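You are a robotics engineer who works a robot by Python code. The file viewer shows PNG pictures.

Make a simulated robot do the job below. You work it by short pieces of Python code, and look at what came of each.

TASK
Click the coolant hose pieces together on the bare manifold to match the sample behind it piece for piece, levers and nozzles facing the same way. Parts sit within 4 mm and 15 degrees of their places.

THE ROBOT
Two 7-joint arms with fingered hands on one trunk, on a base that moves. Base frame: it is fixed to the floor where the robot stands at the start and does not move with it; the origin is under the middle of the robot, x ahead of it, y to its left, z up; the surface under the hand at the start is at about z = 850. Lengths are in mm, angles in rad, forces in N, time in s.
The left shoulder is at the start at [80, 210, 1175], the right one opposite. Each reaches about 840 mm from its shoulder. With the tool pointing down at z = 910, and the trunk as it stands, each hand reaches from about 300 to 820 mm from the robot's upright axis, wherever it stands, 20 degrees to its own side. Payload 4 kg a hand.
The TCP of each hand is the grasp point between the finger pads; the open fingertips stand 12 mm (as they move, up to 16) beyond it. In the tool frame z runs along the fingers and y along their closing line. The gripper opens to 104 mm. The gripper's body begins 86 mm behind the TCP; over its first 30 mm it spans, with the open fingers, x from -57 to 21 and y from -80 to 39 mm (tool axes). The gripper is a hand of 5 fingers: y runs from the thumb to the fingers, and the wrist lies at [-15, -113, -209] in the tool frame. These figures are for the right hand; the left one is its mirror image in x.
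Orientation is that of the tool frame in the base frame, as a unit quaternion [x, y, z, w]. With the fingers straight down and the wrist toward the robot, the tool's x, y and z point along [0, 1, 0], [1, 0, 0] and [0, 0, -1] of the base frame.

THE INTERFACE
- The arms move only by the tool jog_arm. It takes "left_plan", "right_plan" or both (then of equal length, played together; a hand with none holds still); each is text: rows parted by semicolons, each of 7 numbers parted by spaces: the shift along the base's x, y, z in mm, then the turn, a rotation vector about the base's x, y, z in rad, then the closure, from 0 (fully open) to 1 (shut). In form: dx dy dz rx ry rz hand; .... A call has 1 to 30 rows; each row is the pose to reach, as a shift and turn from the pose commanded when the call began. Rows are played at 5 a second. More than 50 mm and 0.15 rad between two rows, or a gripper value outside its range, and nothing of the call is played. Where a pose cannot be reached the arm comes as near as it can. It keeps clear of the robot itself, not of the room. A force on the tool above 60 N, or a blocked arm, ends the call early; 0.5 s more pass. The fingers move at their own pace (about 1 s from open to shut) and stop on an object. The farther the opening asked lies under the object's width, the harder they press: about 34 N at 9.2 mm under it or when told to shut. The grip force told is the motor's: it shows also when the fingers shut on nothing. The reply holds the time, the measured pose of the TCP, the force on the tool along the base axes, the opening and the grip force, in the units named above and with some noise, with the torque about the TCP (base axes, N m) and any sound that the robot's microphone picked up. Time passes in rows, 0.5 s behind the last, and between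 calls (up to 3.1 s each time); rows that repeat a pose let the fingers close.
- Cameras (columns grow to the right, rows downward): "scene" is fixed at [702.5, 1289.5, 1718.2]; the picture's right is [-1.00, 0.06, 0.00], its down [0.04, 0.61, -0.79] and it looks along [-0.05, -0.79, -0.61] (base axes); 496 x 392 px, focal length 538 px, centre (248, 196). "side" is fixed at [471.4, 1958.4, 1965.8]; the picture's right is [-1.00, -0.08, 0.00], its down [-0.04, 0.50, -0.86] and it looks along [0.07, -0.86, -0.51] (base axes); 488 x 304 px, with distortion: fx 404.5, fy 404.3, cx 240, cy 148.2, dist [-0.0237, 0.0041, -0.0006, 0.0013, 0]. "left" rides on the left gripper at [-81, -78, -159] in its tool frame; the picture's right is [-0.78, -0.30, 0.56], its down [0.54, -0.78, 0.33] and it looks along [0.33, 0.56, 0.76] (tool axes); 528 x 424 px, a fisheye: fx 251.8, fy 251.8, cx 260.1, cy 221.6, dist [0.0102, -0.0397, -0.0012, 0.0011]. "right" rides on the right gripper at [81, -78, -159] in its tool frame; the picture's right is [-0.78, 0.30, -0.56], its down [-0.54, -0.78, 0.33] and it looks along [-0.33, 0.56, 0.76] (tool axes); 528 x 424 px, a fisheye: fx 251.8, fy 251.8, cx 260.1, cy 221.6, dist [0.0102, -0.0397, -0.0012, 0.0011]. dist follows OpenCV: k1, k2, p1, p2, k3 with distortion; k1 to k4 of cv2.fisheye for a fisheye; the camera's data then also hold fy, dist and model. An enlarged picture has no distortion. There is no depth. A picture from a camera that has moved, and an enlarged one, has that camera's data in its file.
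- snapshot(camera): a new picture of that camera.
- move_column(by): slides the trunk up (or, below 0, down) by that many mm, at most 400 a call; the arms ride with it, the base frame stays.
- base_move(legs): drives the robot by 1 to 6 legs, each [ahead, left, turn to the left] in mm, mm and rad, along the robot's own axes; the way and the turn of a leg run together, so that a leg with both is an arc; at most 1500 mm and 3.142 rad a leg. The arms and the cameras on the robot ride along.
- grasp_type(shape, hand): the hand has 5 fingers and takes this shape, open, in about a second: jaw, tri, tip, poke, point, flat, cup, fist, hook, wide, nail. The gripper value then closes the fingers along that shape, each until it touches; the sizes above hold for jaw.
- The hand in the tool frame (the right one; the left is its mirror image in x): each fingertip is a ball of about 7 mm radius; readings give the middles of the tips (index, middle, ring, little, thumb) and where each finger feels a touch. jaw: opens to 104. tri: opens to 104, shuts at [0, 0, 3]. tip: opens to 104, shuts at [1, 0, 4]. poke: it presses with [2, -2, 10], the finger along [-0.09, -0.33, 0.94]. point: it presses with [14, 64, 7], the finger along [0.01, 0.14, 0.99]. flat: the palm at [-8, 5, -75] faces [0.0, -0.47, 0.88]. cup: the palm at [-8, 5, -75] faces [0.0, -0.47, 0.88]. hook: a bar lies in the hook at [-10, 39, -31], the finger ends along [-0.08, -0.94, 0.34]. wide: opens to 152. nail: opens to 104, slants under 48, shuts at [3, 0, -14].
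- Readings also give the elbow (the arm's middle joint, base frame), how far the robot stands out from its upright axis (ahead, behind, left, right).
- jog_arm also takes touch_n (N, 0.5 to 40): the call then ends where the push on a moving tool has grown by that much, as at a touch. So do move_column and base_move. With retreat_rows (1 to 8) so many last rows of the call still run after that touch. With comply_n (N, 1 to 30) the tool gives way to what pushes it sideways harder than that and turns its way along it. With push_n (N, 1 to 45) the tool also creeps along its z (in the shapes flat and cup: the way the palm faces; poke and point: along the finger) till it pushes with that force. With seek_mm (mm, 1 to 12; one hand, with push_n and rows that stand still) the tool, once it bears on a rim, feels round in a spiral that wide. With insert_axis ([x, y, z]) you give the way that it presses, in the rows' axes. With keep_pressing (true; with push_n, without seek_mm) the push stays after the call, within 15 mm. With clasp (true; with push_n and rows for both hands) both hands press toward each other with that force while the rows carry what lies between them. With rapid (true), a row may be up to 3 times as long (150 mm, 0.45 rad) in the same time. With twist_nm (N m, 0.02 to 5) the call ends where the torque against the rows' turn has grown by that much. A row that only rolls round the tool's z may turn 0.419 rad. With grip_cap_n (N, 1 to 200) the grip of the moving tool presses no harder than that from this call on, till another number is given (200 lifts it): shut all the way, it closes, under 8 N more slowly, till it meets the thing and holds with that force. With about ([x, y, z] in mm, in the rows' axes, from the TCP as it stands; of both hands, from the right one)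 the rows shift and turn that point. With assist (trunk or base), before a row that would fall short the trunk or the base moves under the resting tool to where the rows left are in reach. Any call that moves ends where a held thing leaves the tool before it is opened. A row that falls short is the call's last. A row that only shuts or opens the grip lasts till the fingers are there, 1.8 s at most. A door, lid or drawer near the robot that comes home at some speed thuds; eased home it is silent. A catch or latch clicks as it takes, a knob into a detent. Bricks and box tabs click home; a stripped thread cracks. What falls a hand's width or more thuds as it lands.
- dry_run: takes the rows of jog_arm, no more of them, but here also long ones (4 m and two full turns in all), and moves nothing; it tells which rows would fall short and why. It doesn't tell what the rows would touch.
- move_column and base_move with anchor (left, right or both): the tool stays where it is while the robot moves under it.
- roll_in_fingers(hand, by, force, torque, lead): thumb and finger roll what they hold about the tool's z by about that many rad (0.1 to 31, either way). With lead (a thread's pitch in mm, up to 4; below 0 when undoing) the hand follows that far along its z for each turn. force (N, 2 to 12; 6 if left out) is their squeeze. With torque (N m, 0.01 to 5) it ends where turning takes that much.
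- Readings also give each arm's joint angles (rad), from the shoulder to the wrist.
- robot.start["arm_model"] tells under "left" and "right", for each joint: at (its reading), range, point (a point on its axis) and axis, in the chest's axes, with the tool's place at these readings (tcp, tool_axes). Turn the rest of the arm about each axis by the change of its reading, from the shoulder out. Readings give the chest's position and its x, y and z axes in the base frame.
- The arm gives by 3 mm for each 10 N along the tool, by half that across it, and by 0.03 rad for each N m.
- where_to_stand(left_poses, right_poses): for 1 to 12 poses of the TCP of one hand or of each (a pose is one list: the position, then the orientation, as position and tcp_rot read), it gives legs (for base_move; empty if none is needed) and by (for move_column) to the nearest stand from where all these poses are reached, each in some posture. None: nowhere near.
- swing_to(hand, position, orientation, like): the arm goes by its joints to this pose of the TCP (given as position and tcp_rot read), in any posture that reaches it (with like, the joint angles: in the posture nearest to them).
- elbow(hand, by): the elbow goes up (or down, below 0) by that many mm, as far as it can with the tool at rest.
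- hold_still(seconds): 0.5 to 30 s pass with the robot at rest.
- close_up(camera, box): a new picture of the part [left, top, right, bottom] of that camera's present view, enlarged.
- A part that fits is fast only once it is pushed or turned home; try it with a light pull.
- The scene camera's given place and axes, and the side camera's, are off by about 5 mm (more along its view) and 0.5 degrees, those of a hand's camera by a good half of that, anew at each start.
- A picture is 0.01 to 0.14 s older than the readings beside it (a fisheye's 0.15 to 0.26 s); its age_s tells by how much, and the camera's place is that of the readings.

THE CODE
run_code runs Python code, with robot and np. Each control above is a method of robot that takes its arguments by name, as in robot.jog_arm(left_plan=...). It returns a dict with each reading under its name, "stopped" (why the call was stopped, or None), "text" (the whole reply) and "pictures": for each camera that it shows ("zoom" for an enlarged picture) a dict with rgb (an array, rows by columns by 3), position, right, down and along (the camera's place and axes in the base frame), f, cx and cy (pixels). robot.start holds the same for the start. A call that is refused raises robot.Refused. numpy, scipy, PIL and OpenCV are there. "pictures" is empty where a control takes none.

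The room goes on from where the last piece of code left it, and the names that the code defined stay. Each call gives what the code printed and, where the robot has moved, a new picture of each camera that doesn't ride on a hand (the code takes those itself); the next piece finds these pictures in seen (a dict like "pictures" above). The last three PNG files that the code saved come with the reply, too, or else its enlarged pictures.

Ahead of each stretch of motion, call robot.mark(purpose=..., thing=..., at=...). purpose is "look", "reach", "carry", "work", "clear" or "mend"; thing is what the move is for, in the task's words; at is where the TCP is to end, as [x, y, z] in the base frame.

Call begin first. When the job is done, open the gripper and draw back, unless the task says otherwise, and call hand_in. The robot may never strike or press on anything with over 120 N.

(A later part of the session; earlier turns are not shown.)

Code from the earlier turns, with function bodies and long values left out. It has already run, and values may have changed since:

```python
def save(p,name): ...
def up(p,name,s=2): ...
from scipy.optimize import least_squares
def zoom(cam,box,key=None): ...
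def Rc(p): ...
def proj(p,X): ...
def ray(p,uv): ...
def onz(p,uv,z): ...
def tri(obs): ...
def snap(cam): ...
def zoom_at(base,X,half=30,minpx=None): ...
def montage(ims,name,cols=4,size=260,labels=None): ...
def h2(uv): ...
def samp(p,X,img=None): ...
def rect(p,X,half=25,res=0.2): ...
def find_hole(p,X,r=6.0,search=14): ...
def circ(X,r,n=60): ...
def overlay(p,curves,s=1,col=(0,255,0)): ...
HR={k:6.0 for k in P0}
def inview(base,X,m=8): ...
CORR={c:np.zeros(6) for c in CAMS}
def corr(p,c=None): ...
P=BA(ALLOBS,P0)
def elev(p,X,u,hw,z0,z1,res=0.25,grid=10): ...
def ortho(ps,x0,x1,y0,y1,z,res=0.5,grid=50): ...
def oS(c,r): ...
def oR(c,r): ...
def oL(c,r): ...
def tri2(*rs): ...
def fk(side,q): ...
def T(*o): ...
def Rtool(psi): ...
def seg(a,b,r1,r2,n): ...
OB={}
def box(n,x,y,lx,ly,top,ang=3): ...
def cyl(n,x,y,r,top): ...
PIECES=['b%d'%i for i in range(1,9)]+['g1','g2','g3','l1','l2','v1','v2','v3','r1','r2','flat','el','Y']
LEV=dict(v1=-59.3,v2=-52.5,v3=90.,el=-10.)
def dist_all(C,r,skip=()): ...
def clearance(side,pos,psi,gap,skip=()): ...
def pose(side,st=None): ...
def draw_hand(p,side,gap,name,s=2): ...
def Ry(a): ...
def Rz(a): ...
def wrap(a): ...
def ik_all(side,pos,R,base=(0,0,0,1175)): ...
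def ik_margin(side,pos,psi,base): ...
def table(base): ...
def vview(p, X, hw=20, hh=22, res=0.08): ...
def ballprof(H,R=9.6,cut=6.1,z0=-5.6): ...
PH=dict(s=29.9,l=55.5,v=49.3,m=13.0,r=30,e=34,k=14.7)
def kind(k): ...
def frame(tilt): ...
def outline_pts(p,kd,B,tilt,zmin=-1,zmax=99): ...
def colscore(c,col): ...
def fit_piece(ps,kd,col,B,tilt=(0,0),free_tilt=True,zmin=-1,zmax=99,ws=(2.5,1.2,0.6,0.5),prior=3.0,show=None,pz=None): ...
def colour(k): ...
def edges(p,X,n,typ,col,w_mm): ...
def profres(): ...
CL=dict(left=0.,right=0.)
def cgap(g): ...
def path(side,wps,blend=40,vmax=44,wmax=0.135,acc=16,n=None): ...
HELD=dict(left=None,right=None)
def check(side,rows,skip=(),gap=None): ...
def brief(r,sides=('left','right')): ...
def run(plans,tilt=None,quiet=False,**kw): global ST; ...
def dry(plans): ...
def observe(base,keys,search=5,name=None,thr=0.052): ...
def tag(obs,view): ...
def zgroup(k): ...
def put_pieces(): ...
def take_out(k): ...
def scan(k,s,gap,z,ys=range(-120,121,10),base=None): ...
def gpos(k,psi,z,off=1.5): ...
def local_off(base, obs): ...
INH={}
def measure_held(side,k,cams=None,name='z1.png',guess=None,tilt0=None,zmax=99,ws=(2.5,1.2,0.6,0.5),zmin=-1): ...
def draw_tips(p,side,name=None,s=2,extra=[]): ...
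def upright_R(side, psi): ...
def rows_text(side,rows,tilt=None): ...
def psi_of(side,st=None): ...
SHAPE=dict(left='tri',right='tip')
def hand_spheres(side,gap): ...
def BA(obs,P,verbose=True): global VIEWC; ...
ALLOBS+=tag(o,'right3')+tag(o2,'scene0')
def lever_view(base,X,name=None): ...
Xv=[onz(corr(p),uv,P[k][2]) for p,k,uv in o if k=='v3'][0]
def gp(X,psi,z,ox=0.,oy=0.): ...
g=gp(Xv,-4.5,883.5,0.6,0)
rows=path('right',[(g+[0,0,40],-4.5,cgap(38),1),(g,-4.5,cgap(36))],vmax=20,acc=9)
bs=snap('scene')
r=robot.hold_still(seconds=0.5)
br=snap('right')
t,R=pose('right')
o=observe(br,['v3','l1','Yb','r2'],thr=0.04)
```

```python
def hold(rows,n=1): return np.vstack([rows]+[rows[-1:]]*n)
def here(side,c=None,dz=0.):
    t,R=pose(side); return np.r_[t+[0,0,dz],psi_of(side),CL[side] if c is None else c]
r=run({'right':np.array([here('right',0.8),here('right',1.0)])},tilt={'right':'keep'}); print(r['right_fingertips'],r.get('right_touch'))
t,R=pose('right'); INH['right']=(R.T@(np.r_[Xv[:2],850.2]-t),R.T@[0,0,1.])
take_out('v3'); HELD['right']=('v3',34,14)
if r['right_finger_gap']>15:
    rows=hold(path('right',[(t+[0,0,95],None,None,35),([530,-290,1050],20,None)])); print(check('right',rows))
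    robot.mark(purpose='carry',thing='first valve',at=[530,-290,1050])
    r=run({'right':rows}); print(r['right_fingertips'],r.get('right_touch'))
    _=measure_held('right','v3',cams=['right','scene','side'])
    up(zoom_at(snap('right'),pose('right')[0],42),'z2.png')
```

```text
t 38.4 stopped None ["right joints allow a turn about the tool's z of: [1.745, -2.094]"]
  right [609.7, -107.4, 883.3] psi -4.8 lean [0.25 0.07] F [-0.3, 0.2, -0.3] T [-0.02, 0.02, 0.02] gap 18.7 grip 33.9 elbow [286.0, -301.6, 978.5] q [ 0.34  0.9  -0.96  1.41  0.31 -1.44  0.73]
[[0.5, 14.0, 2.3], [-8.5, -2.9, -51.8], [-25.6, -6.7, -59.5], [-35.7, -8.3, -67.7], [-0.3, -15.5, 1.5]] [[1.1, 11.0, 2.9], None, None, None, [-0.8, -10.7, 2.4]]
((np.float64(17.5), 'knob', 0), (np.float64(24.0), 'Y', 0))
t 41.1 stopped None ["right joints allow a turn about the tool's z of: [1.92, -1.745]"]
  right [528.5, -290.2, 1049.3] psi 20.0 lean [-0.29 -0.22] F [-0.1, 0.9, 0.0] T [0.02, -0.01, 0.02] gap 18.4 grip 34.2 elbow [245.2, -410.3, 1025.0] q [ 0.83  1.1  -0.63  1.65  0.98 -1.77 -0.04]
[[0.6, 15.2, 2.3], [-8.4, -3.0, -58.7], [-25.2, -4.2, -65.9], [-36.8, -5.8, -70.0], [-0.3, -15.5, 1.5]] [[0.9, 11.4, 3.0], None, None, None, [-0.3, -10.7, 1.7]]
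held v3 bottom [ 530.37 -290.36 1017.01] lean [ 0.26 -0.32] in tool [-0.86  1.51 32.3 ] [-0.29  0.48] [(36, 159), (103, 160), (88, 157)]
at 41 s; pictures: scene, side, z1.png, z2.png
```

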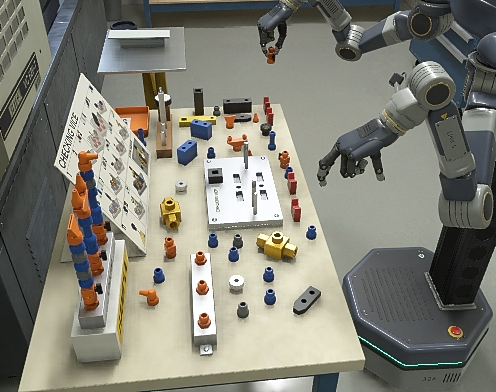

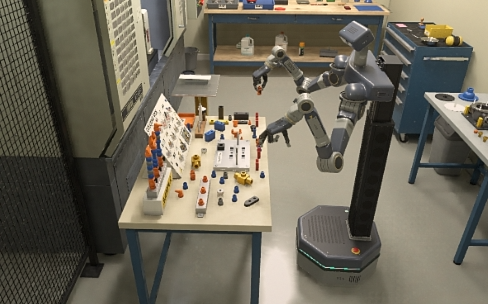

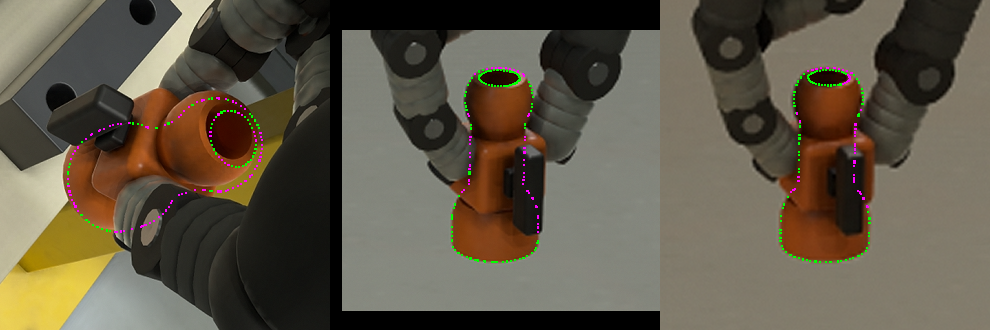

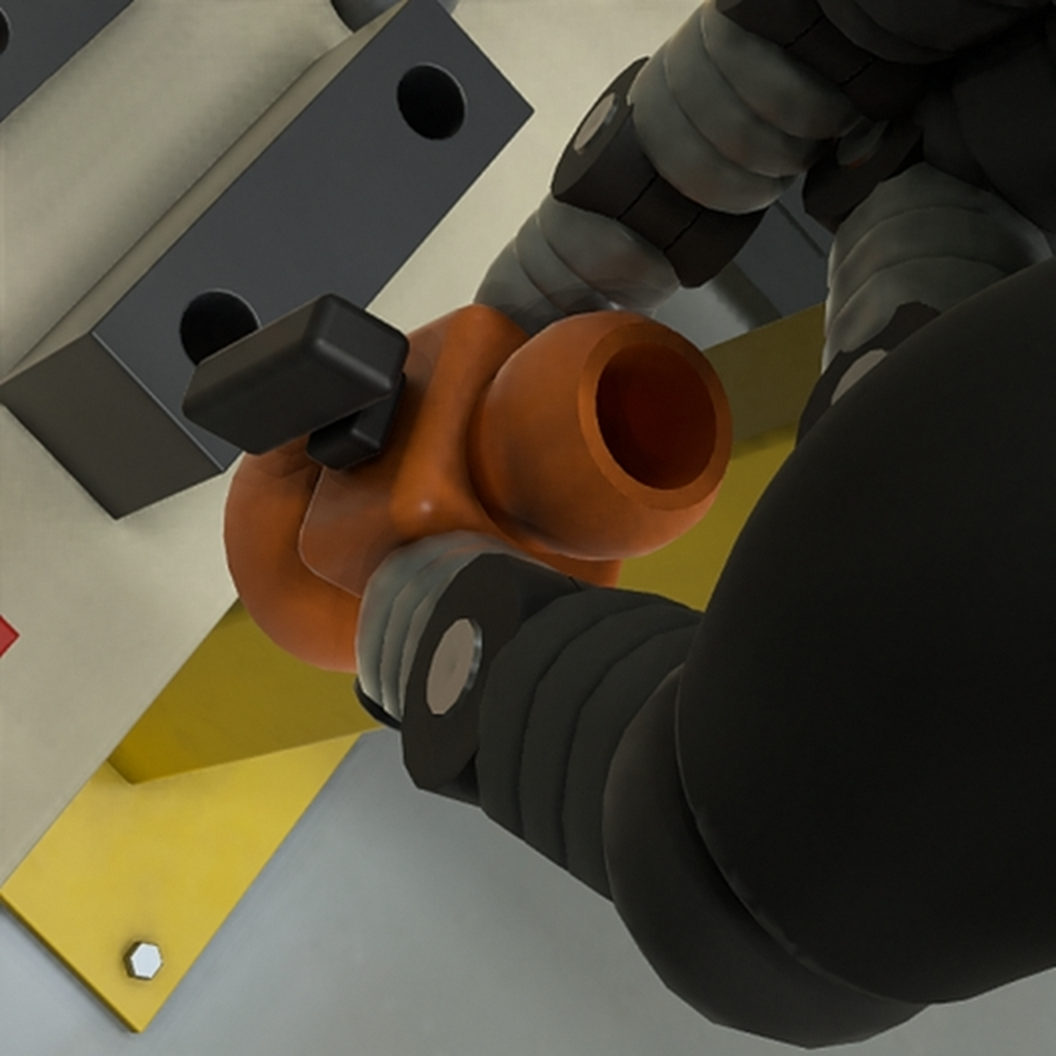

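```python
def localize(base,keys,search=5,thr=0.052,verbose=True,sig=(1.0,.003),X0=None):
    obs=[]; cb=corr(base)
    for k in keys:
        X=P[k]
        if not inview(cb,X,14): continue
        p=zoom_at(base,X,24)
        if p is None: continue
        q=corr(p); Xh,sc,rr=find_hole(q,X,{6.0:5.75,4:3.75,2:1.9}[HR[k]],search=search)
        if sc>thr: obs.append((p,k,proj(q,Xh)[0]))
    c0=CORR[base['cam']]
    def res(v,raw=False):
        e=[np.cross(P[k]-corr(p,c0+v)['position'],ray(corr(p,c0+v),uv)) for p,k,uv in obs]
        if raw: return np.array([np.linalg.norm(a) for a in e])
        return np.r_[np.concatenate(e)/0.1 if e else [],v[:3]/sig[0],v[3:]/sig[1]]
    v=least_squares(res,np.zeros(6),x_scale=[1,1,1,.003,.003,.003],loss='soft_l1',f_scale=2).x
    base['c']=c0+v
    if verbose: print('loc',base['cam'],v*[1,1,1,1e3,1e3,1e3],dict(zip([k for _,k,_ in obs],res(v,True).round(2).tolist())))
    return obs
def true_pose(side,base):
    # the tool's pose in the map, from the hand camera's place in the map
    a=corr(base); b=corr(base,base['c']); D=Rc(b).T@Rc(a); t,R=pose(side)
    return b['position']+D@(t-a['position']), D@R
def zc(base,X,half):
    return corr(zoom_at(base,X,half),base.get('c'))
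def marks(): return [k for k in list(PIECES)+['Ya','Yb'] if k in HR and (k[0]!='Y' or 'Y' in PIECES)]+list(TOPS.values())
TOPS=dict(C='m1',B='m2',A='m3')
robot.mark(purpose='reach',thing='second valve',at=list(gp(P['v2'],37.5,883.5)))
r=robot.grasp_type(shape='tip',hand='left'); ST=r; CL['left']=0.; SHAPE['left']='tip'
g=gp(P['v2'],37.5,925,-0.3)
rows=hold(path('left',[(g+[0,60,110],30,cgap(38),80),(g+[0,0,30],37.5,cgap(38),20),(g,37.5,cgap(38))])); print(check('left',rows),dry({'left':rows}))
r=run({'left':rows}); print(r['left_fingertips'])
bl=snap('left'); up(bl,'z1.png'); o=localize(bl,marks()); tt,RT=true_pose('left',bl); print(tt-pose('left')[0],'valve in tool',RT.T@(P['v2']-tt))
_=observe(snap('scene'),['v2'])
```

```text
((np.float64(19.9), 'v2', 12), (999, '', 0)) ['every row is in reach']
t 45.6 stopped None ["left joints allow a turn about the tool's z of: [4.189, -1.571]"]
  left [517.9, 42.8, 925.5] psi 37.3 lean [-0.21  0.1 ] F [-0.1, -0.2, 0.0] T [0.01, 0.03, -0.01] gap 37.6 grip 0.1 elbow [370.6, 282.7, 1166.5] q [ 0.18  1.54 -1.67  1.53  0.96 -1.74  1.99]
[[-1.6, 25.2, 3.0], [8.6, -3.5, -47.9], [25.7, -6.6, -55.5], [36.0, -7.5, -62.5], [0.2, -27.1, 2.8]]
loc left [ 1.47 -0.2   0.66 -2.34  2.53 -1.79] {'b1': 0.04, 'b2': 0.04, 'b4': 0.04, 'b5': 0.05, 'b7': 0.02, 'b8': 0.01, 'g2': 0.04, 'v1': 0.04, 'v2': 0.03, 'r2': 0.04, 'Ya': 0.03, 'Yb': 0.04, 'm1': 0.02, 'm2': 0.06, 'm3': 0.15}
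[ 1.01 -0.25 -0.86] valve in tool [-0.15 -2.   24.74]
scene v2 [-0. -0.] 0.06 |
at 46 s; pictures: scene, side, z1.png
```

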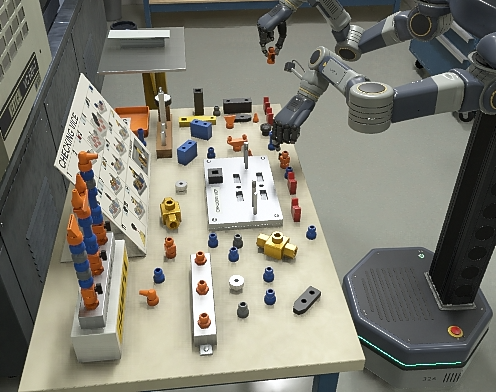

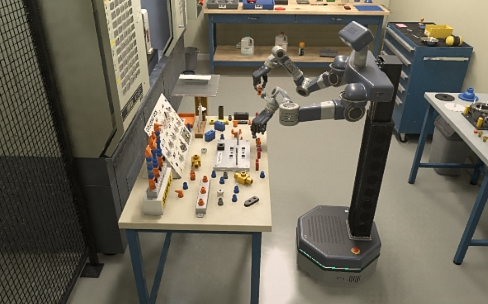

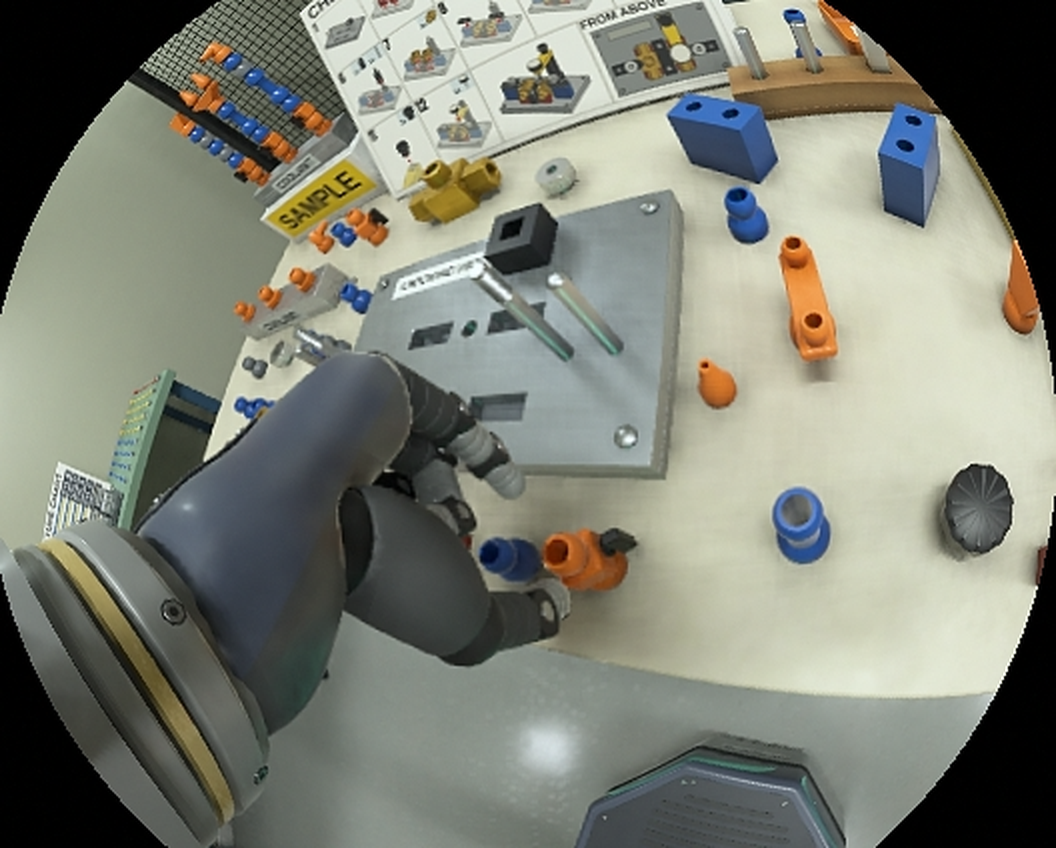

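```python
ALLOBS+=tag(o,'left1')
def grasp_down(side,base,X,zt,ox=0.,oy=0.,c_final=1.0,psi=None,**kw):
    tt,RT=true_pose(side,base); t,R=pose(side); ps=psi_of(side) if psi is None else np.radians(psi)
    goal=np.r_[X[:2],zt]-Rtool(ps)@[ox,oy,0]; d=goal-tt
    rows=path(side,[(t+[d[0],d[1],d[2]*0.45],np.degrees(ps),None,10),(t+d,np.degrees(ps),None)],vmax=20,acc=9)
    if c_final is not None: rows=np.vstack([rows,rows[-1],np.r_[rows[-1,:4],c_final]])
    else: rows=hold(rows)
    r=run({side:rows},**kw); print('  aimed',t+d,'tips',np.array(r[side+'_fingertips'])[[0,4]].tolist(),r.get(side+'_touch'))
    t2,R2=pose(side); INH[side]=(R2.T@(np.r_[X[:2],850.1]-(t2+tt-t)),R2.T@[0,0,1.])
    return r
r=grasp_down('left',bl,P['v2'],883.5,ox=-0.3)
take_out('v2'); HELD['left']=('v2',34,14)
if r['left_finger_gap']>15:
    t,R=pose('left')
    rows=hold(path('left',[(t+[0,0,150],30,None,60),([510,200,1040],-87,None)])); print(check('left',rows),dry({'left':rows}))
    robot.mark(purpose='carry',thing='second valve',at=[510,200,1040])
    r=run({'left':rows})
    bl=snap('left'); o=localize(bl,marks()); up(bl,'z1.png')
put_pieces()
GZ={k:872.5 for k in PIECES}; GZ.update(l1=893,l2=893,v1=883.5,r1=864,r2=864,flat=876,Y=883,el=875)
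for k in PIECES:
    print(k,end=': '); scan(k,'left' if P[k][1]>300 else 'right',30 if k[0]!='r' else 28,GZ[k],range(-120,121,15),base=(230,360,0,1225))
```

```text
t 48.4 stopped None ["left joints allow a turn about the tool's z of: [4.189, -1.571]"]
  left [516.0, 41.5, 885.3] psi 37.3 lean [ 0.36 -0.05] F [0.8, -1.3, 1.0] T [-0.01, 0.02, 0.02] gap 14.4 grip 34.3 elbow [369.7, 275.0, 1146.4] q [ 0.16  1.47 -1.74  1.5   0.9  -1.68  2.03]
  aimed [516.32  41.75 884.36] tips [[-0.9, 15.3, 4.3], [0.4, -13.7, 2.3]] [[-0.2, 13.0, 4.1], None, None, None, [-0.2, -10.1, 2.2]]
b1: -120:-44(sstack)[-31]  -105:-19(sstack)[2]  -90:9(sstack)[30]  -75:14(ped)[59]  -60:13(ped)[86]  -45:15(ped)[108]  -30:20(ped)[108]  -15:25(ped)[105]  0:21(ped)[99]  15:20(ped)[97]  30:19(el)[96]  45:19(el)[95]  60:20(el)[71]  75:16(el)[43]  90:14(el)[14]  105:8(sstack)[-20]  120:-21(sstack)[-44]  
b2: -120:17(plate)[75]  -105:13(plate)[88]  -90:11(plate)[98]  -75:11(plate)[103]  -60:12(plate)[106]  -45:16(plate)[99]  -30:13(g1)[94]  -15:8(g1)[83]  0:8(g1)[71]  15:11(g1)[62]  30:18(g1)[55]  45:17(plate)[47]  60:12(plate)[44]  75:9(plate)[39]  90:8(plate)[54]  105:8(plate)[37]  120:10(plate)[19]  
b3: -120:4(g1)[80]  -105:-0(g1)[89]  -90:-0(g1)[94]  -75:4(g1)[95]  -60:11(g1)[85]  -45:18(m1)[76]  -30:16(m1)[71]  -15:21(man)[70]  0:20(man)[64]  15:16(man)[55]  30:13(g1__)[49]  45:6(g1)[47]  60:-1(g1)[38]  75:-4(g1)[25]  90:-1(g1)[14]  105:5(g1)[37]  120:13(g1__)[45]  
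b4: -120:15(br2)[78]  -105:14(br2)[82]  -90:13(b5)[76]  -75:16(b5)[66]  -60:22(b5)[56]  -45:30(b5)[48]  -30:33(wn)[42]  -15:32(wn)[39]  0:27(wn)[40]  15:24(wn)[45]  30:24(b5)[40]  45:18(br2)[32]  60:17(br2)[20]  75:18(br2)[8]  90:16(b5)[-5]  105:17(b5)[-2]  120:22(b5)[19]  
b5: -120:24(g2)[73]  -105:19(b4)[78]  -90:16(b4)[69]  -75:17(b4)[61]  -60:19(clamp1)[55]  -45:15(clamp1)[51]  -30:14(clamp1)[43]  -15:17(clamp1)[38]  0:20(clamp1)[36]  15:22(g2)[38]  30:19(g2)[40]  45:19(g2)[39]  60:19(b4)[27]  75:14(b4)[14]  90:13(b4)[2]  105:16(b4)[24]  120:22(b4)[40]  
b6: -120:19(red1)[68]  -105:20(red1)[58]  -90:23(red1)[49]  -75:20(red1)[41]  -60:18(red1)[36]  -45:21(red1)[34]  -30:19(br2)[36]  -15:23(br2)[40]  0:26(br2)[36]  15:29(br2b)[27]  30:26(br2)[14]  45:23(br2)[2]  60:26(br2)[-7]  75:29(br2b)[7]  90:22(red1)[21]  105:19(red1)[32]  120:20(red1)[44]  
b7: -120:8(Y)[75]  -105:7(plate)[86]  -90:6(plate)[96]  -75:6(plate)[99]  -60:9(plate)[94]  -45:10(bb1)[88]  -30:1(bb1)[86]  -15:-2(bb1)[83]  0:3(bb1)[73]  15:4(bb1)[63]  30:1(bb1)[63]  45:2(bb1)[63]  60:7(bb1)[66]  75:9(plate)[72]  90:9(plate)[59]  105:10(plate)[43]  120:13(plate)[29]  
b8: -120:11(red2)[33]  -105:6(red2)[23]  -90:5(red2)[12]  -75:6(red2)[11]  -60:11(red2)[21]  -45:19(red2)[16]  -30:22(plate)[8]  -15:19(plate)[9]  0:19(plate)[17]  15:20(plate)[24]  30:23(red2)[26]  45:14(red2)[18]  60:8(red2)[22]  75:6(red2)[29]  90:6(red2)[36]  105:9(red2)[42]  120:8(red2)[50]  
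g1: -120:-1(b3)[83]  -105:-4(b3)[91]  -90:-1(b3)[97]  -75:5(b3)[94]  -60:13(b3__)[85]  -45:7(br2b)[77]  -30:1(br2b)[74]  -15:1(br2b)[73]  0:4(br2b)[61]  15:9(br2b)[55]  30:15(b3__)[50]  45:10(b3__)[44]  60:4(b3)[35]  75:-0(b3)[23]  90:-0(b3)[13]  105:4(b3)[24]  120:11(br2b)[40]  
g2: -120:23(b5)[67]  -105:25(m2)[75]  -90:21(m2)[79]  -75:23(m2)[72]  -60:23(man)[65]  -45:22(man)[61]  -30:22(man)[59]  -15:22(man)[57]  0:19(man)[54]  15:17(b5)[54]  30:15(b5)[53]  45:18(b5)[47]  60:24(b5)[44]  75:26(wn)[34]  90:22(wn)[48]  105:22(wn)[69]  120:26(wn)[66]  
g3: -120:1(bar)[40]  -105:3(bar)[67]  -90:6(yel)[89]  -75:7(bar)[106]  -60:8(bar)[108]  -45:3(tube)[102]  -30:-2(tube)[94]  -15:-5(tube)[84]  0:-7(bar)[62]  15:-10(bar)[35]  30:-10(bar)[6]  45:-10(bar)[-30]  60:-9(tube)[-56]  75:-5(tube)[-78]  90:0(tube)[-96]  105:1(tube)[-108]  120:9(tube)[-113]  
l2: -120:5(poster)[-100]  -105:-22(poster)[-71]  -90:-24(poster)[-42]  -75:-3(poster)[-17]  -60:13(post)[12]  -45:12(post)[26]  -30:7(post)[32]  -15:-4(post)[28]  0:-11(post)[15]  15:-9(post)[-12]  30:-11(post)[-37]  45:-6(post)[-66]  60:4(post)[-95]  75:8(poster)[-123]  90:12(tray)[-149]  105:11(poster)[-170]  120:7(poster)[-186]  
v1: -120:-18(sstack)[-15]  -105:7(sstack)[20]  -90:32(b1)[49]  -75:31(man)[78]  -60:24(man)[104]  -45:19(man)[107]  -30:18(man)[104]  -15:21(man)[98]  0:28(man)[87]  15:34(poster)[77]  30:37(poster)[71]  45:37(m1)[82]  60:31(m1)[59]  75:28(m1)[30]  90:30(m1)[2]  105:30(man)[-31]  120:23(poster)[-52]  
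r1: -120:-6(red3)[95]  -105:-4(red3)[102]  -90:-0(red3)[98]  -75:-6(clamp2)[92]  -60:-7(clamp2)[90]  -45:-7(clamp2)[84]  -30:-7(clamp2)[74]  -15:-10(red3)[63]  0:-10(red3)[56]  15:-10(red3)[52]  30:-5(red3)[45]  45:4(red3)[39]  60:7(red4)[41]  75:7(clamp2)[33]  90:1(clamp2)[19]  105:-5(clamp2)[10]  120:-8(clamp2)[8]  
r2: -120:-9(plate)[80]  -105:-9(plate)[83]  -90:-9(plate)[73]  -75:-9(plate)[63]  -60:-9(plate)[56]  -45:-6(plate)[52]  -30:-2(plate)[51]  -15:1(Y)[54]  0:2(Y)[53]  15:3(Y)[48]  30:-0(plate)[44]  45:-5(plate)[39]  60:-8(plate)[40]  75:-8(plate)[46]  90:-8(plate)[53]  105:-8(plate)[61]  120:-6(plate)[52]  
flat: -120:4(clamp2)[90]  -105:3(clamp2)[99]  -90:2(clamp2)[103]  -75:5(clamp2)[106]  -60:10(clamp2)[102]  -45:16(clamp2)[93]  -30:14(yel)[85]  -15:13(yel)[73]  0:15(yel)[66]  15:17(clamp2)[57]  30:11(clamp2)[52]  45:7(clamp2)[52]  60:3(clamp2)[40]  75:2(clamp2)[17]  90:1(clamp2)[-1]  105:3(clamp2)[-21]  120:8(clamp2)[-28]  
el: -120:-50(sstack)[-40]  -105:-31(sstack)[-16]  -90:-2(sstack)[19]  -75:3(ped)[48]  -60:2(ped)[76]  -45:3(ped)[102]  -30:8(ped)[108]  -15:13(ped)[106]  0:9(ped)[103]  15:8(ped)[105]  30:10(ped)[103]  45:14(ped)[103]  60:17(b1)[85]  75:-6(sstack)[57]  90:-24(sstack)[28]  105:-24(sstack)[1]  120:-22(sstack)[-32]  
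Y: -120:39(r2__)[83]  -105:33(r2__)[89]  -90:27(r2)[86]  -75:21(r2)[76]  -60:18(r2)[69]  -45:19(r2)[66]  -30:23(r2)[66]  -15:29(r2)[69]  0:35(r2__)[61]  15:38(b7)[54]  30:39(b7)[47]  45:43(b7)[43]  60:39(r2__)[44]  75:32(r2)[52]  90:26(r2)[59]  105:22(r2)[50]  120:21(r2)[41]  
l1: -120:38(knob)[69]  -105:34(knob)[58]  -90:33(knob)[49]  -75:34(knob)[42]  -60:37(knob)[37]  -45:41(Y)[36]  -30:36(Y)[39]  -15:33(Y)[45]  0:32(Y)[44]  15:35(Y)[44]  30:37(Y)[32]  45:35(Y)[20]  60:37(Y)[20]  75:33(knob)[28]  90:30(knob)[36]  105:30(knob)[43]  120:33(knob)[48]
at 48 s; pictures: scene, side
```

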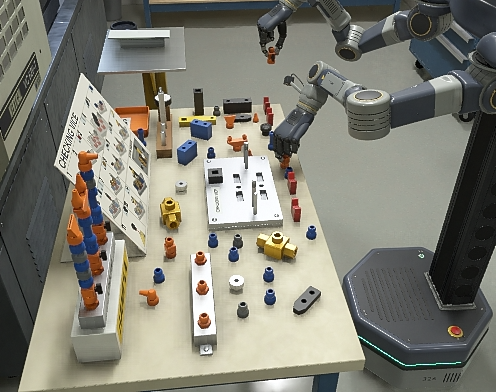

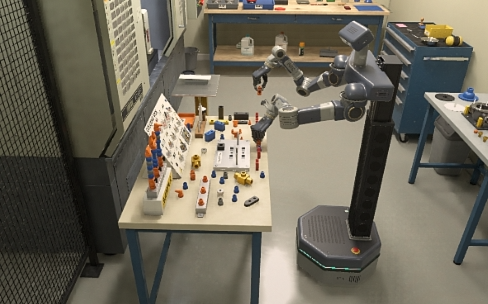

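```python
bl=snap('left'); bs=snap('scene'); t,R=pose('left')
draw_tips(corr(zoom_at(bl,t,42)),'left','z1.png'); draw_tips(corr(zoom_at(bs,t,50)),'left','z2.png')
```

```text
at 48 s; pictures: z1.png, z2.png
```

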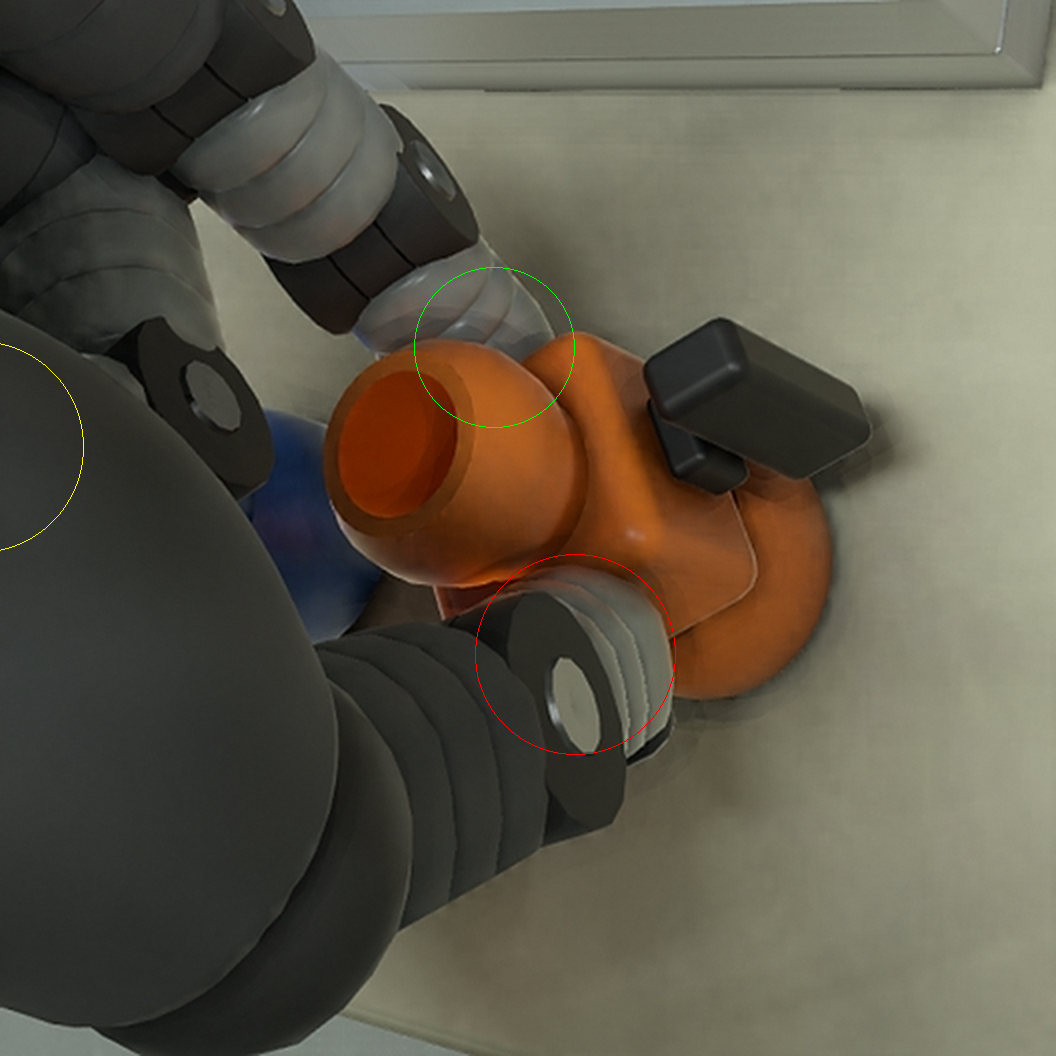

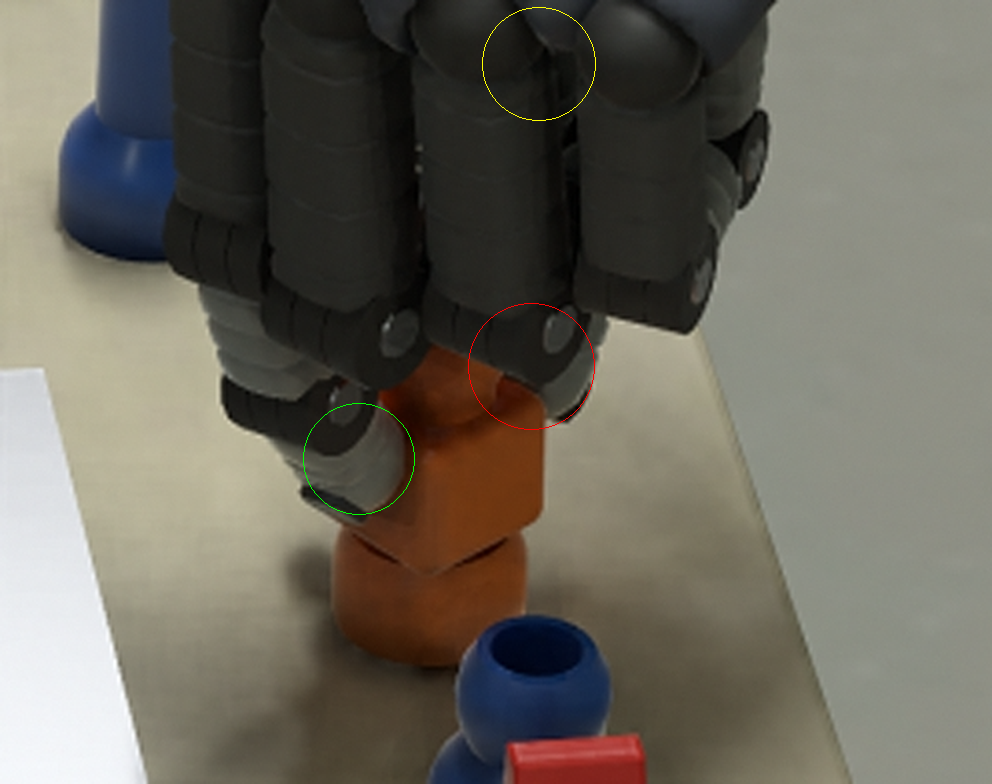

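```python
t,R=pose('left')
rows=hold(path('left',[(t+[0,0,150],30,None,60),([510,200,1040],-87,None)])); print(check('left',rows),dry({'left':rows}))
robot.mark(purpose='carry',thing='second valve',at=[510,200,1040])
r=run({'left':rows}); print(r['left_touch'])
bl=snap('left'); o=localize(bl,marks()); up(bl,'z1.png')
need=[('right','m1',93,945),('right','m1',93,1000),('right','m3',3,1065),('right','m3',3,1110),('right','m2',3,1060),('right','m2',3,1110),('right','m2',40,1130),('right','l2',-45,893),('right','l2',-45,1050),('right','g3',-70,873),('right','b8',0,873),('right','r1',65,864),('right','r2',10,864),('right','Y',-80,883),('right','l1',-10,893),
('left','m3',-87,945),('left','m2',-87,945),('left','m2',-87,1020),('left','v1',31,884),('left','b6',-30,873),('left','b4',-30,873),('left','b5',-10,873),('left','el',75,875),('left','el',-90,875),('left','m1',-92,1130),('left','m1',103,1130),('left','m3',0,1080)]
for b in [(230,360,0,1175),(230,360,0,1225),(230,380,0,1225),(250,370,0,1225),(230,380,0,1260),(210,380,0,1225)]:
    print(b,[int(100*ik_margin(s,np.r_[P[k][:2],z],np.radians(y),b)) for s,k,y,z in need])
```

```text
((np.float64(29.3), 'b8', 0), (np.float64(22.9), 'b8__', 0)) ['every row is in reach']
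t 53.5 stopped None ["left joints allow a turn about the tool's z of: [1.222, -1.745]"]
  left [507.7, 198.3, 1039.5] psi -86.8 lean [0.11 0.23] F [0.4, -0.5, -0.3] T [0.01, 0.03, -0.01] gap 14.7 grip 34.1 elbow [269.1, 442.0, 1135.0] q [ 0.83  1.47 -1.15  1.3   1.92 -1.61 -0.98]
[[-0.3, 11.5, 4.2], None, None, None, [-0.1, -10.3, 2.3]]
loc left [-0.06  1.53 -1.52 -0.92  1.54 -1.15] {'b6': 0.01, 'b8': 0.01, 'g3': 0.03, 'r1': 0.02, 'r2': 0.02, 'l1': 0.02, 'Yb': 0.03}
(230, 360, 0, 1175) [78, 68, 42, 32, 42, 36, 49, 34, 33, 100, 5, 39, 51, 72, 40, 62, 68, 57, 65, 26, 32, 27, 67, 29, 40, 12, 53]
(230, 360, 0, 1225) [86, 77, 49, 43, 50, 42, 57, 26, 38, 107, 17, 43, 48, 78, 47, 70, 76, 65, 71, 35, 41, 36, 57, 18, 49, 21, 62]
(230, 380, 0, 1225) [86, 76, 51, 45, 50, 42, 58, 19, 32, 96, 21, 28, 50, 81, 49, 71, 78, 66, 69, 41, 43, 37, 51, 20, 50, 17, 59]
(250, 370, 0, 1225) [87, 78, 50, 43, 47, 40, 55, 41, 54, 107, 13, 40, 46, 73, 45, 72, 78, 67, 62, 36, 36, 31, 72, 39, 50, 22, 58]
(230, 380, 0, 1260) [90, 83, 57, 50, 55, 47, 62, 11, 33, 85, 13, 18, 49, 87, 47, 76, 84, 71, 73, 48, 50, 41, 41, 11, 57, 24, 65]
(210, 380, 0, 1225) [83, 75, 52, 46, 51, 45, 58, 1, 13, 82, 24, 19, 51, 88, 52, 71, 77, 65, 84, 44, 49, 43, 32, 1, 49, 14, 61]
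at 54 s; pictures: scene, side, z1.png
```

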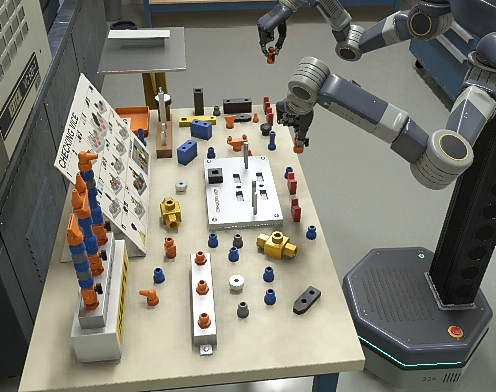

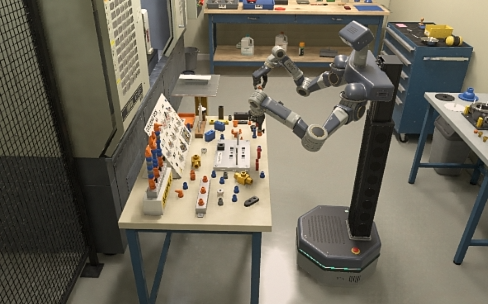

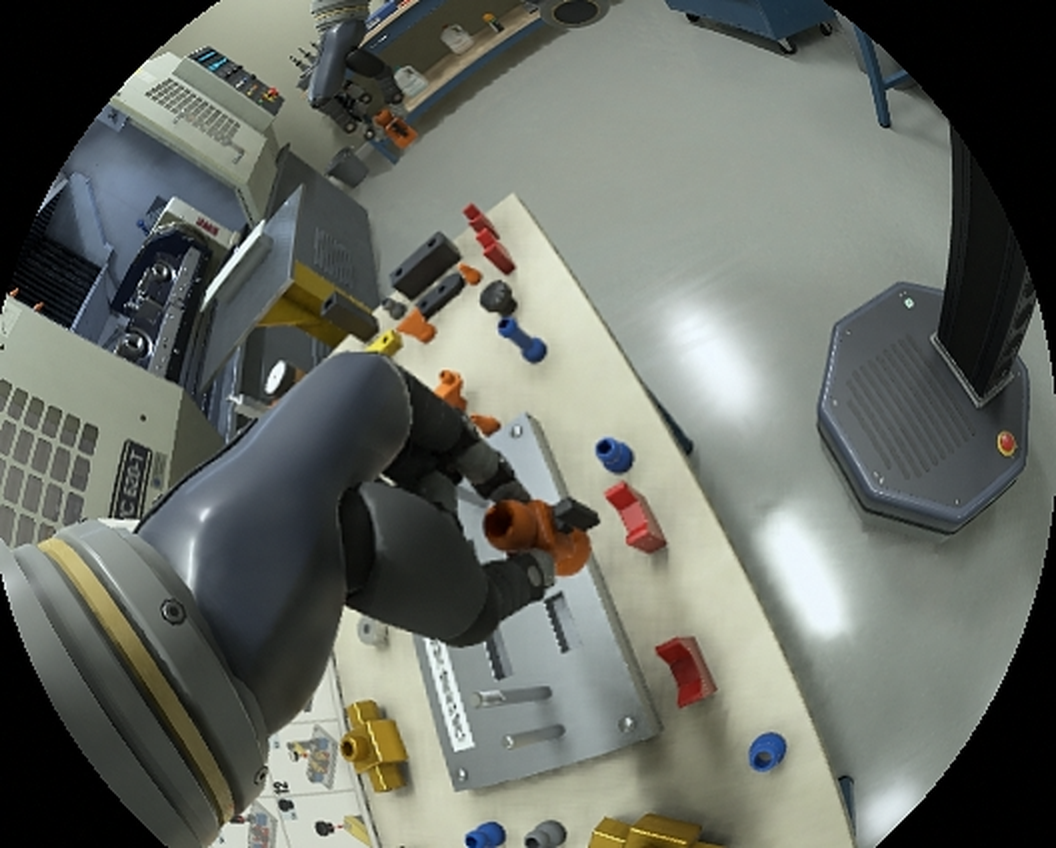

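```python
ALLOBS+=tag(o,'left2')
robot.mark(purpose='carry',thing='two valves to the bare manifold',at=[746,560,1090])
r=robot.move_column(by=50); ST=r; print(r['stopped'])
r=robot.base_move(legs=[[240,358,0]]); ST=r; brief(r); print(r['robot x, y, heading'],r['chest position'],r['chest axes'])
bl=snap('left'); br=snap('right'); up(bl,'z1.png'); up(br,'z2.png')
```

```text
None
t 58.0 stopped None []
  left [747.8, 559.7, 1090.7] psi -86.8 lean [0.11 0.23] F [0.4, 0.8, 0.6] T [0.0, 0.03, -0.02] gap 15.7 grip 34.5 elbow [503.6, 805.3, 1189.9] q [ 0.83  1.48 -1.16  1.3   1.94 -1.6  -0.99]
  right [767.4, 71.6, 1099.2] psi 20.0 lean [-0.36 -0.31] F [0.7, 0.0, 0.0] T [0.01, -0.01, -0.01] gap 17.5 grip 33.8 elbow [483.2, -51.4, 1072.9] q [ 0.83  1.11 -0.64  1.65  0.98 -1.77 -0.04]
[236.9, 358.3, 0.002] [239.7, 359.1, 1224.1] [[1.0, 0.0, -0.0029], [0.0, 1.0, -0.0001], [0.0029, 0.0001, 1.0]]
at 58 s; pictures: scene, side, z1.png, z2.png
```

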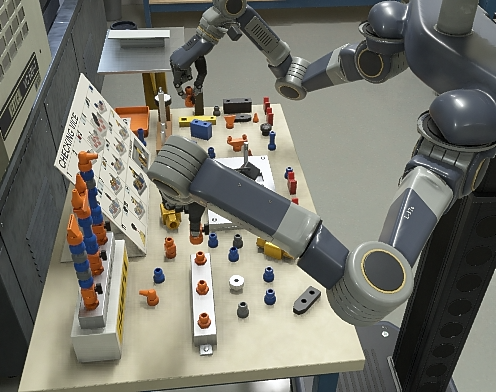

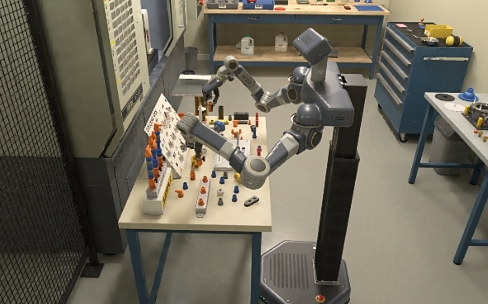

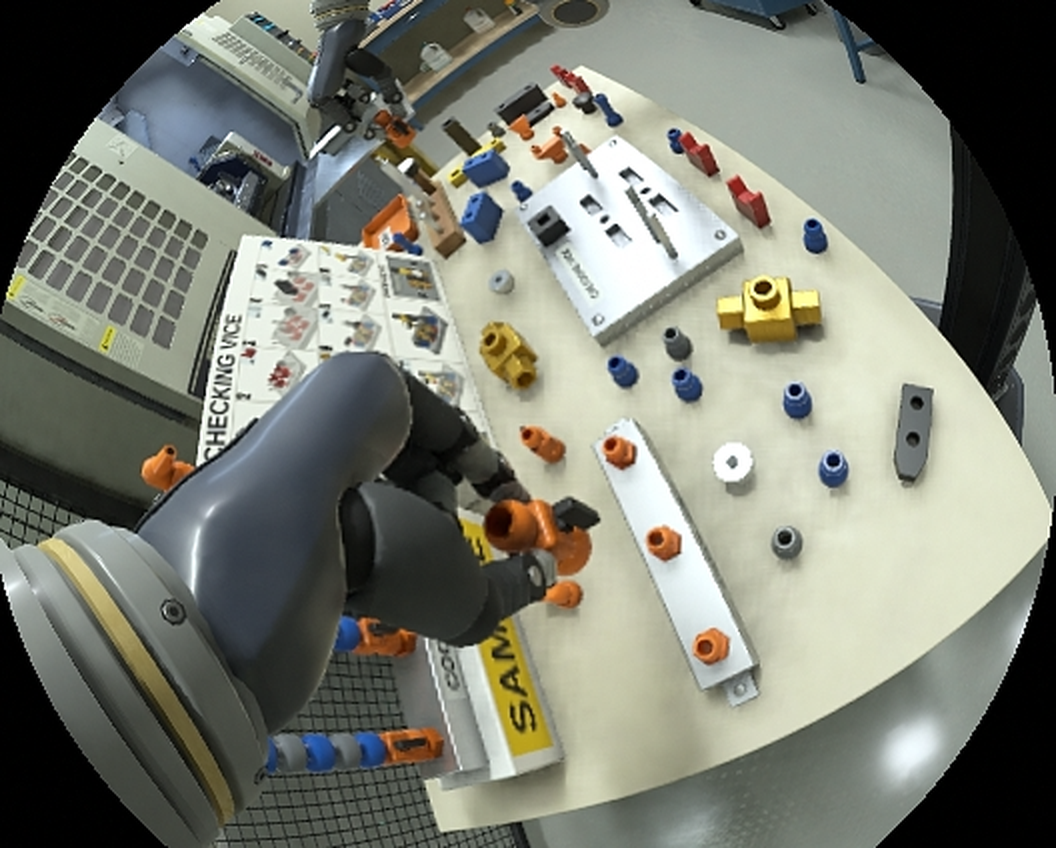

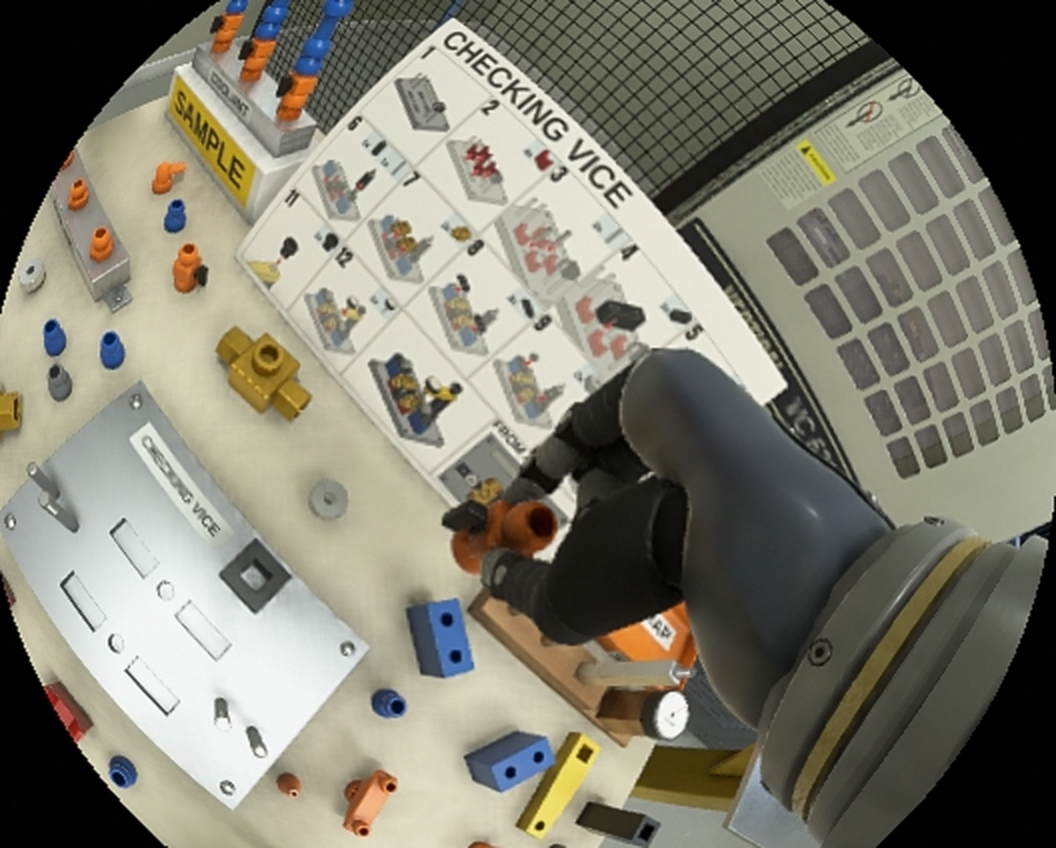

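```python
EPOCH=1
ol=observe(bl,marks(),search=12); orr=observe(br,marks(),search=12)
Pold={k:v.copy() for k,v in P.items()}
ALLOBS+=tag(ol,'left3')+tag(orr,'right4')
Pn=BA(ALLOBS,P)
ks=[k for k in Pn if k not in('v0','l0')]; A=np.array([Pold[k] for k in ks]); Bn=np.array([Pn[k] for k in ks])
def rigid(A,B):
    a=A[:,:2]-A[:,:2].mean(0); b=B[:,:2]-B[:,:2].mean(0); th=np.arctan2((a[:,0]*b[:,1]-a[:,1]*b[:,0]).sum(),(a*b).sum()); R=Rz(th); return R,B.mean(0)-R@A.mean(0),th
Rg,tg,th=rigid(A,Bn); print(np.degrees(th),Pn['m2']-Pold['m2'],Pn['r1']-Pold['r1'])
```

```text
left b2 [-2.14  0.13] 0.059 | left b3 [-1.91 -0.18] 0.059 | left b4 [-1.62 -0.49] 0.059 | left b5 [-1.68 -0.69] 0.059 | left b6 [-1.19  0.29] 0.059 | left b7 [-2.67  4.34] 0.06 | left b8 [-1.05  2.72] 0.06 | left g1 [-1.9   0.13] 0.059 | left g2 [-1.79 -0.75] 0.059 | left g3 [-2.75  8.54] 0.06 | left l2 [-4.8   5.82] 0.06 | left v1 [-2.56 -0.15] 0.059 | left r1 [-1.46  7.51] 0.06 | left r2 [-1.78  4.03] 0.06 | left l1 [-1.11  5.1 ] 0.06 | left Ya [-2.28  4.92] 0.06 | left Yb [-1.86  5.09] 0.06 | left m1 [-2.1  -0.49] 0.059 | left m2 [-2.03 -0.89] 0.059 | left m3 [-1.82 -1.06] 0.058 | 
right b1 [-2.48  0.16] 0.059 | right b2 [-2.55 -0.02] 0.058 | right b3 [-2.63 -0.01] 0.059 | right b7 [-2.28 -0.27] 0.059 | right g1 [-2.59 -0.01] 0.059 | right v1 [-2.51  0.06] 0.059 | right r2 [-2.34 -0.36] 0.06 | right Ya [-2.31 -0.35] 0.059 | right m1 [-2.5   0.11] 0.058 | 
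scene [ 2.01 -4.78  0.7 ] [ 0.22 -0.26  0.31] rms 0.04
side [ 2.38 -0.95 -4.95] [ 0.15 -0.27  0.12] rms 0.04
left [ 2.14  1.04 -0.88] [-0.3   0.16 -0.13] rms 0.05
right [-0.46  0.9  -1.58] [ 0.04 -0.09  0.29] rms 0.04
sd xy [1.05 0.97] z 0.87 {0: array([ 1.61,  0.49,  0.18,  0.  , -0.  ,  0.  ])}
   left0 [ 0.27  0.01 -0.01 -0.05 -0.89 -0.27]
   left1 [ 0.68  0.13  0.89 -0.89  1.05 -1.14]
   left2 [-0.45  0.14 -0.6   0.64  0.26 -0.73]
   left3 [-0.14 -0.1  -0.26 -1.57  0.64  1.27]
   right0 [-0.66 -0.43  0.61  0.13 -0.11  0.48]
   right1 [ 0.11  0.12 -0.5  -0.77  0.18  0.68]
   right2 [ 0.44 -0.23 -0.96  0.49  1.5   0.61]
   right3 [ 0.16  0.66  0.34 -0.49 -1.37  0.89]
   right4 [-0.15  0.06  0.34  0.89 -0.82 -0.91]
-0.03278169862014981 [-2.57 -1.4   0.15] [-2.84 -0.75  0.16]
at 58 s; pictures: 459_zoom.png, 460_zoom.png, 461_zoom.png
```

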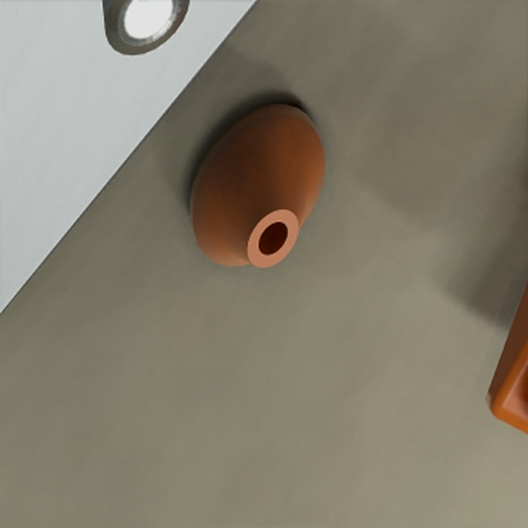

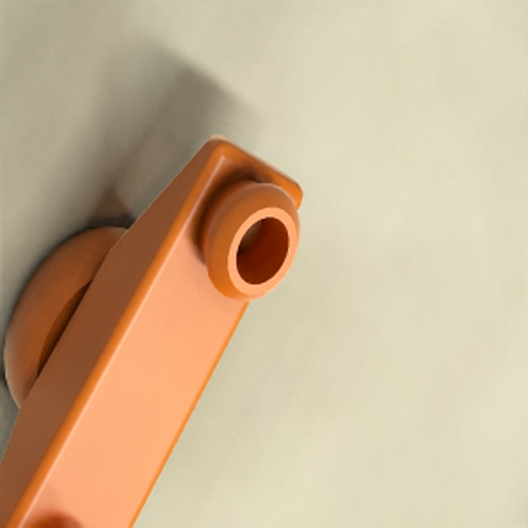

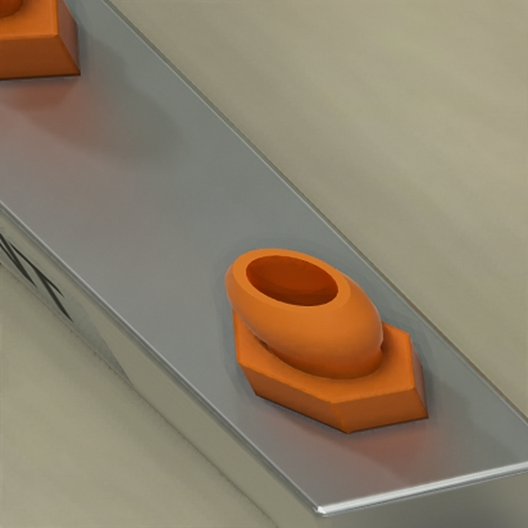

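```python
sh0=Pn['m2']-np.array([744.94,527.71,910.27]); sh1=Pn['b7']-np.array([724.49,-18.07,880.79]); print(sh0,sh1); sh=(sh0+sh1)/2
for n,v in list(OB.items()): OB[n]=(v[0],v[1]+sh[0],v[2]+sh[1],*v[3:])
P.update(Pn); P['flat']=np.array([665.3,-183.4,891.7])+sh1; P['el']=np.array([849.8,521.7,884.8])+sh0; P['Y']=(P['Ya']+P['Yb'])/2; put_pieces()
ZT=P['b1'][2]-30.2; print(ZT,P['m1'],P['m2'],P['m3'])
def look(side,others=('scene',),verbose=False):
    V={side:snap(side)}; localize(V[side],marks(),verbose=verbose)
    for c in others:
        V[c]=snap(c)
        if c in('left','right'): localize(V[c],marks(),verbose=verbose)
    return V
def held_fit(side,V,k=None,name='z1.png',ws=(2.5,1.2,0.6,0.5),zmin=-1,zmax=99,cams=None):
    k=k or HELD[side][0]; kd=kind(k); tt,RT=true_pose(side,V[side]); B=tt+RT@INH[side][0]; a=RT@INH[side][1]
    ps=[zc(b,B+[0,0,PH[kd]/2],PH[kd]/2+14) for c,b in V.items() if (cams is None or c in cams) and inview(corr(b),B,14)]
    sh=[]; B2,tl,q=fit_piece(ps,kd,colour(k),B,tilt=a[:2],show=sh,zmax=zmax,zmin=zmin,ws=ws)
    INH[side]=(RT.T@(B2-tt),RT.T@frame(tl)[:,2])
    print('held',k,'bottom',B2,'lean',np.degrees(tl),'in tool',INH[side][0],np.degrees(INH[side][1][:2]),q,'true-read',tt-pose(side)[0])
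    if name: montage(sh,name,cols=len(sh),size=330)
    return B2,tl
V=look('left',('scene','side','right'),True); B,tl=held_fit('left',V)
_=lever_view(V['left'],B+[0,0,35.5],'z2.png')
```

```text
[-2.88 -0.88 -0.21] [-3.39 -1.02 -0.26]
850.3279580856118 [746.37 441.89 910.06] [742.06 526.83 910.06] [737.68 611.75 910.06]
loc left [-0.24 -0.21 -0.33 -1.38  0.5   1.07] {'b2': 0.04, 'b3': 0.04, 'b4': 0.01, 'b5': 0.01, 'b6': 0.02, 'b7': 0.11, 'b8': 0.04, 'g1': 0.02, 'g2': 0.05, 'g3': 0.27, 'l2': 0.07, 'v1': 0.07, 'r1': 0.19, 'r2': 0.07, 'l1': 0.08, 'Ya': 0.08, 'Yb': 0.1, 'm1': 0.06, 'm2': 0.02, 'm3': 0.04}
loc right [-0.03 -0.03  0.41  1.13 -0.48 -0.88] {'b1': 0.0, 'b2': 0.02, 'b3': 0.01, 'b7': 0.02, 'g1': 0.04, 'v1': 0.02, 'r2': 0.05, 'Ya': 0.04, 'm1': 0.05}
held v2 bottom [ 744.93  560.47 1056.8 ] lean [ 0.25 -1.32] in tool [-2.61 -1.42 34.44] [0.02 1.65] [(108, 160), (55, 156), (54, 157)] true-read [-0.1  -0.3   0.54]
at 58 s; pictures: z1.png, z2.png
```

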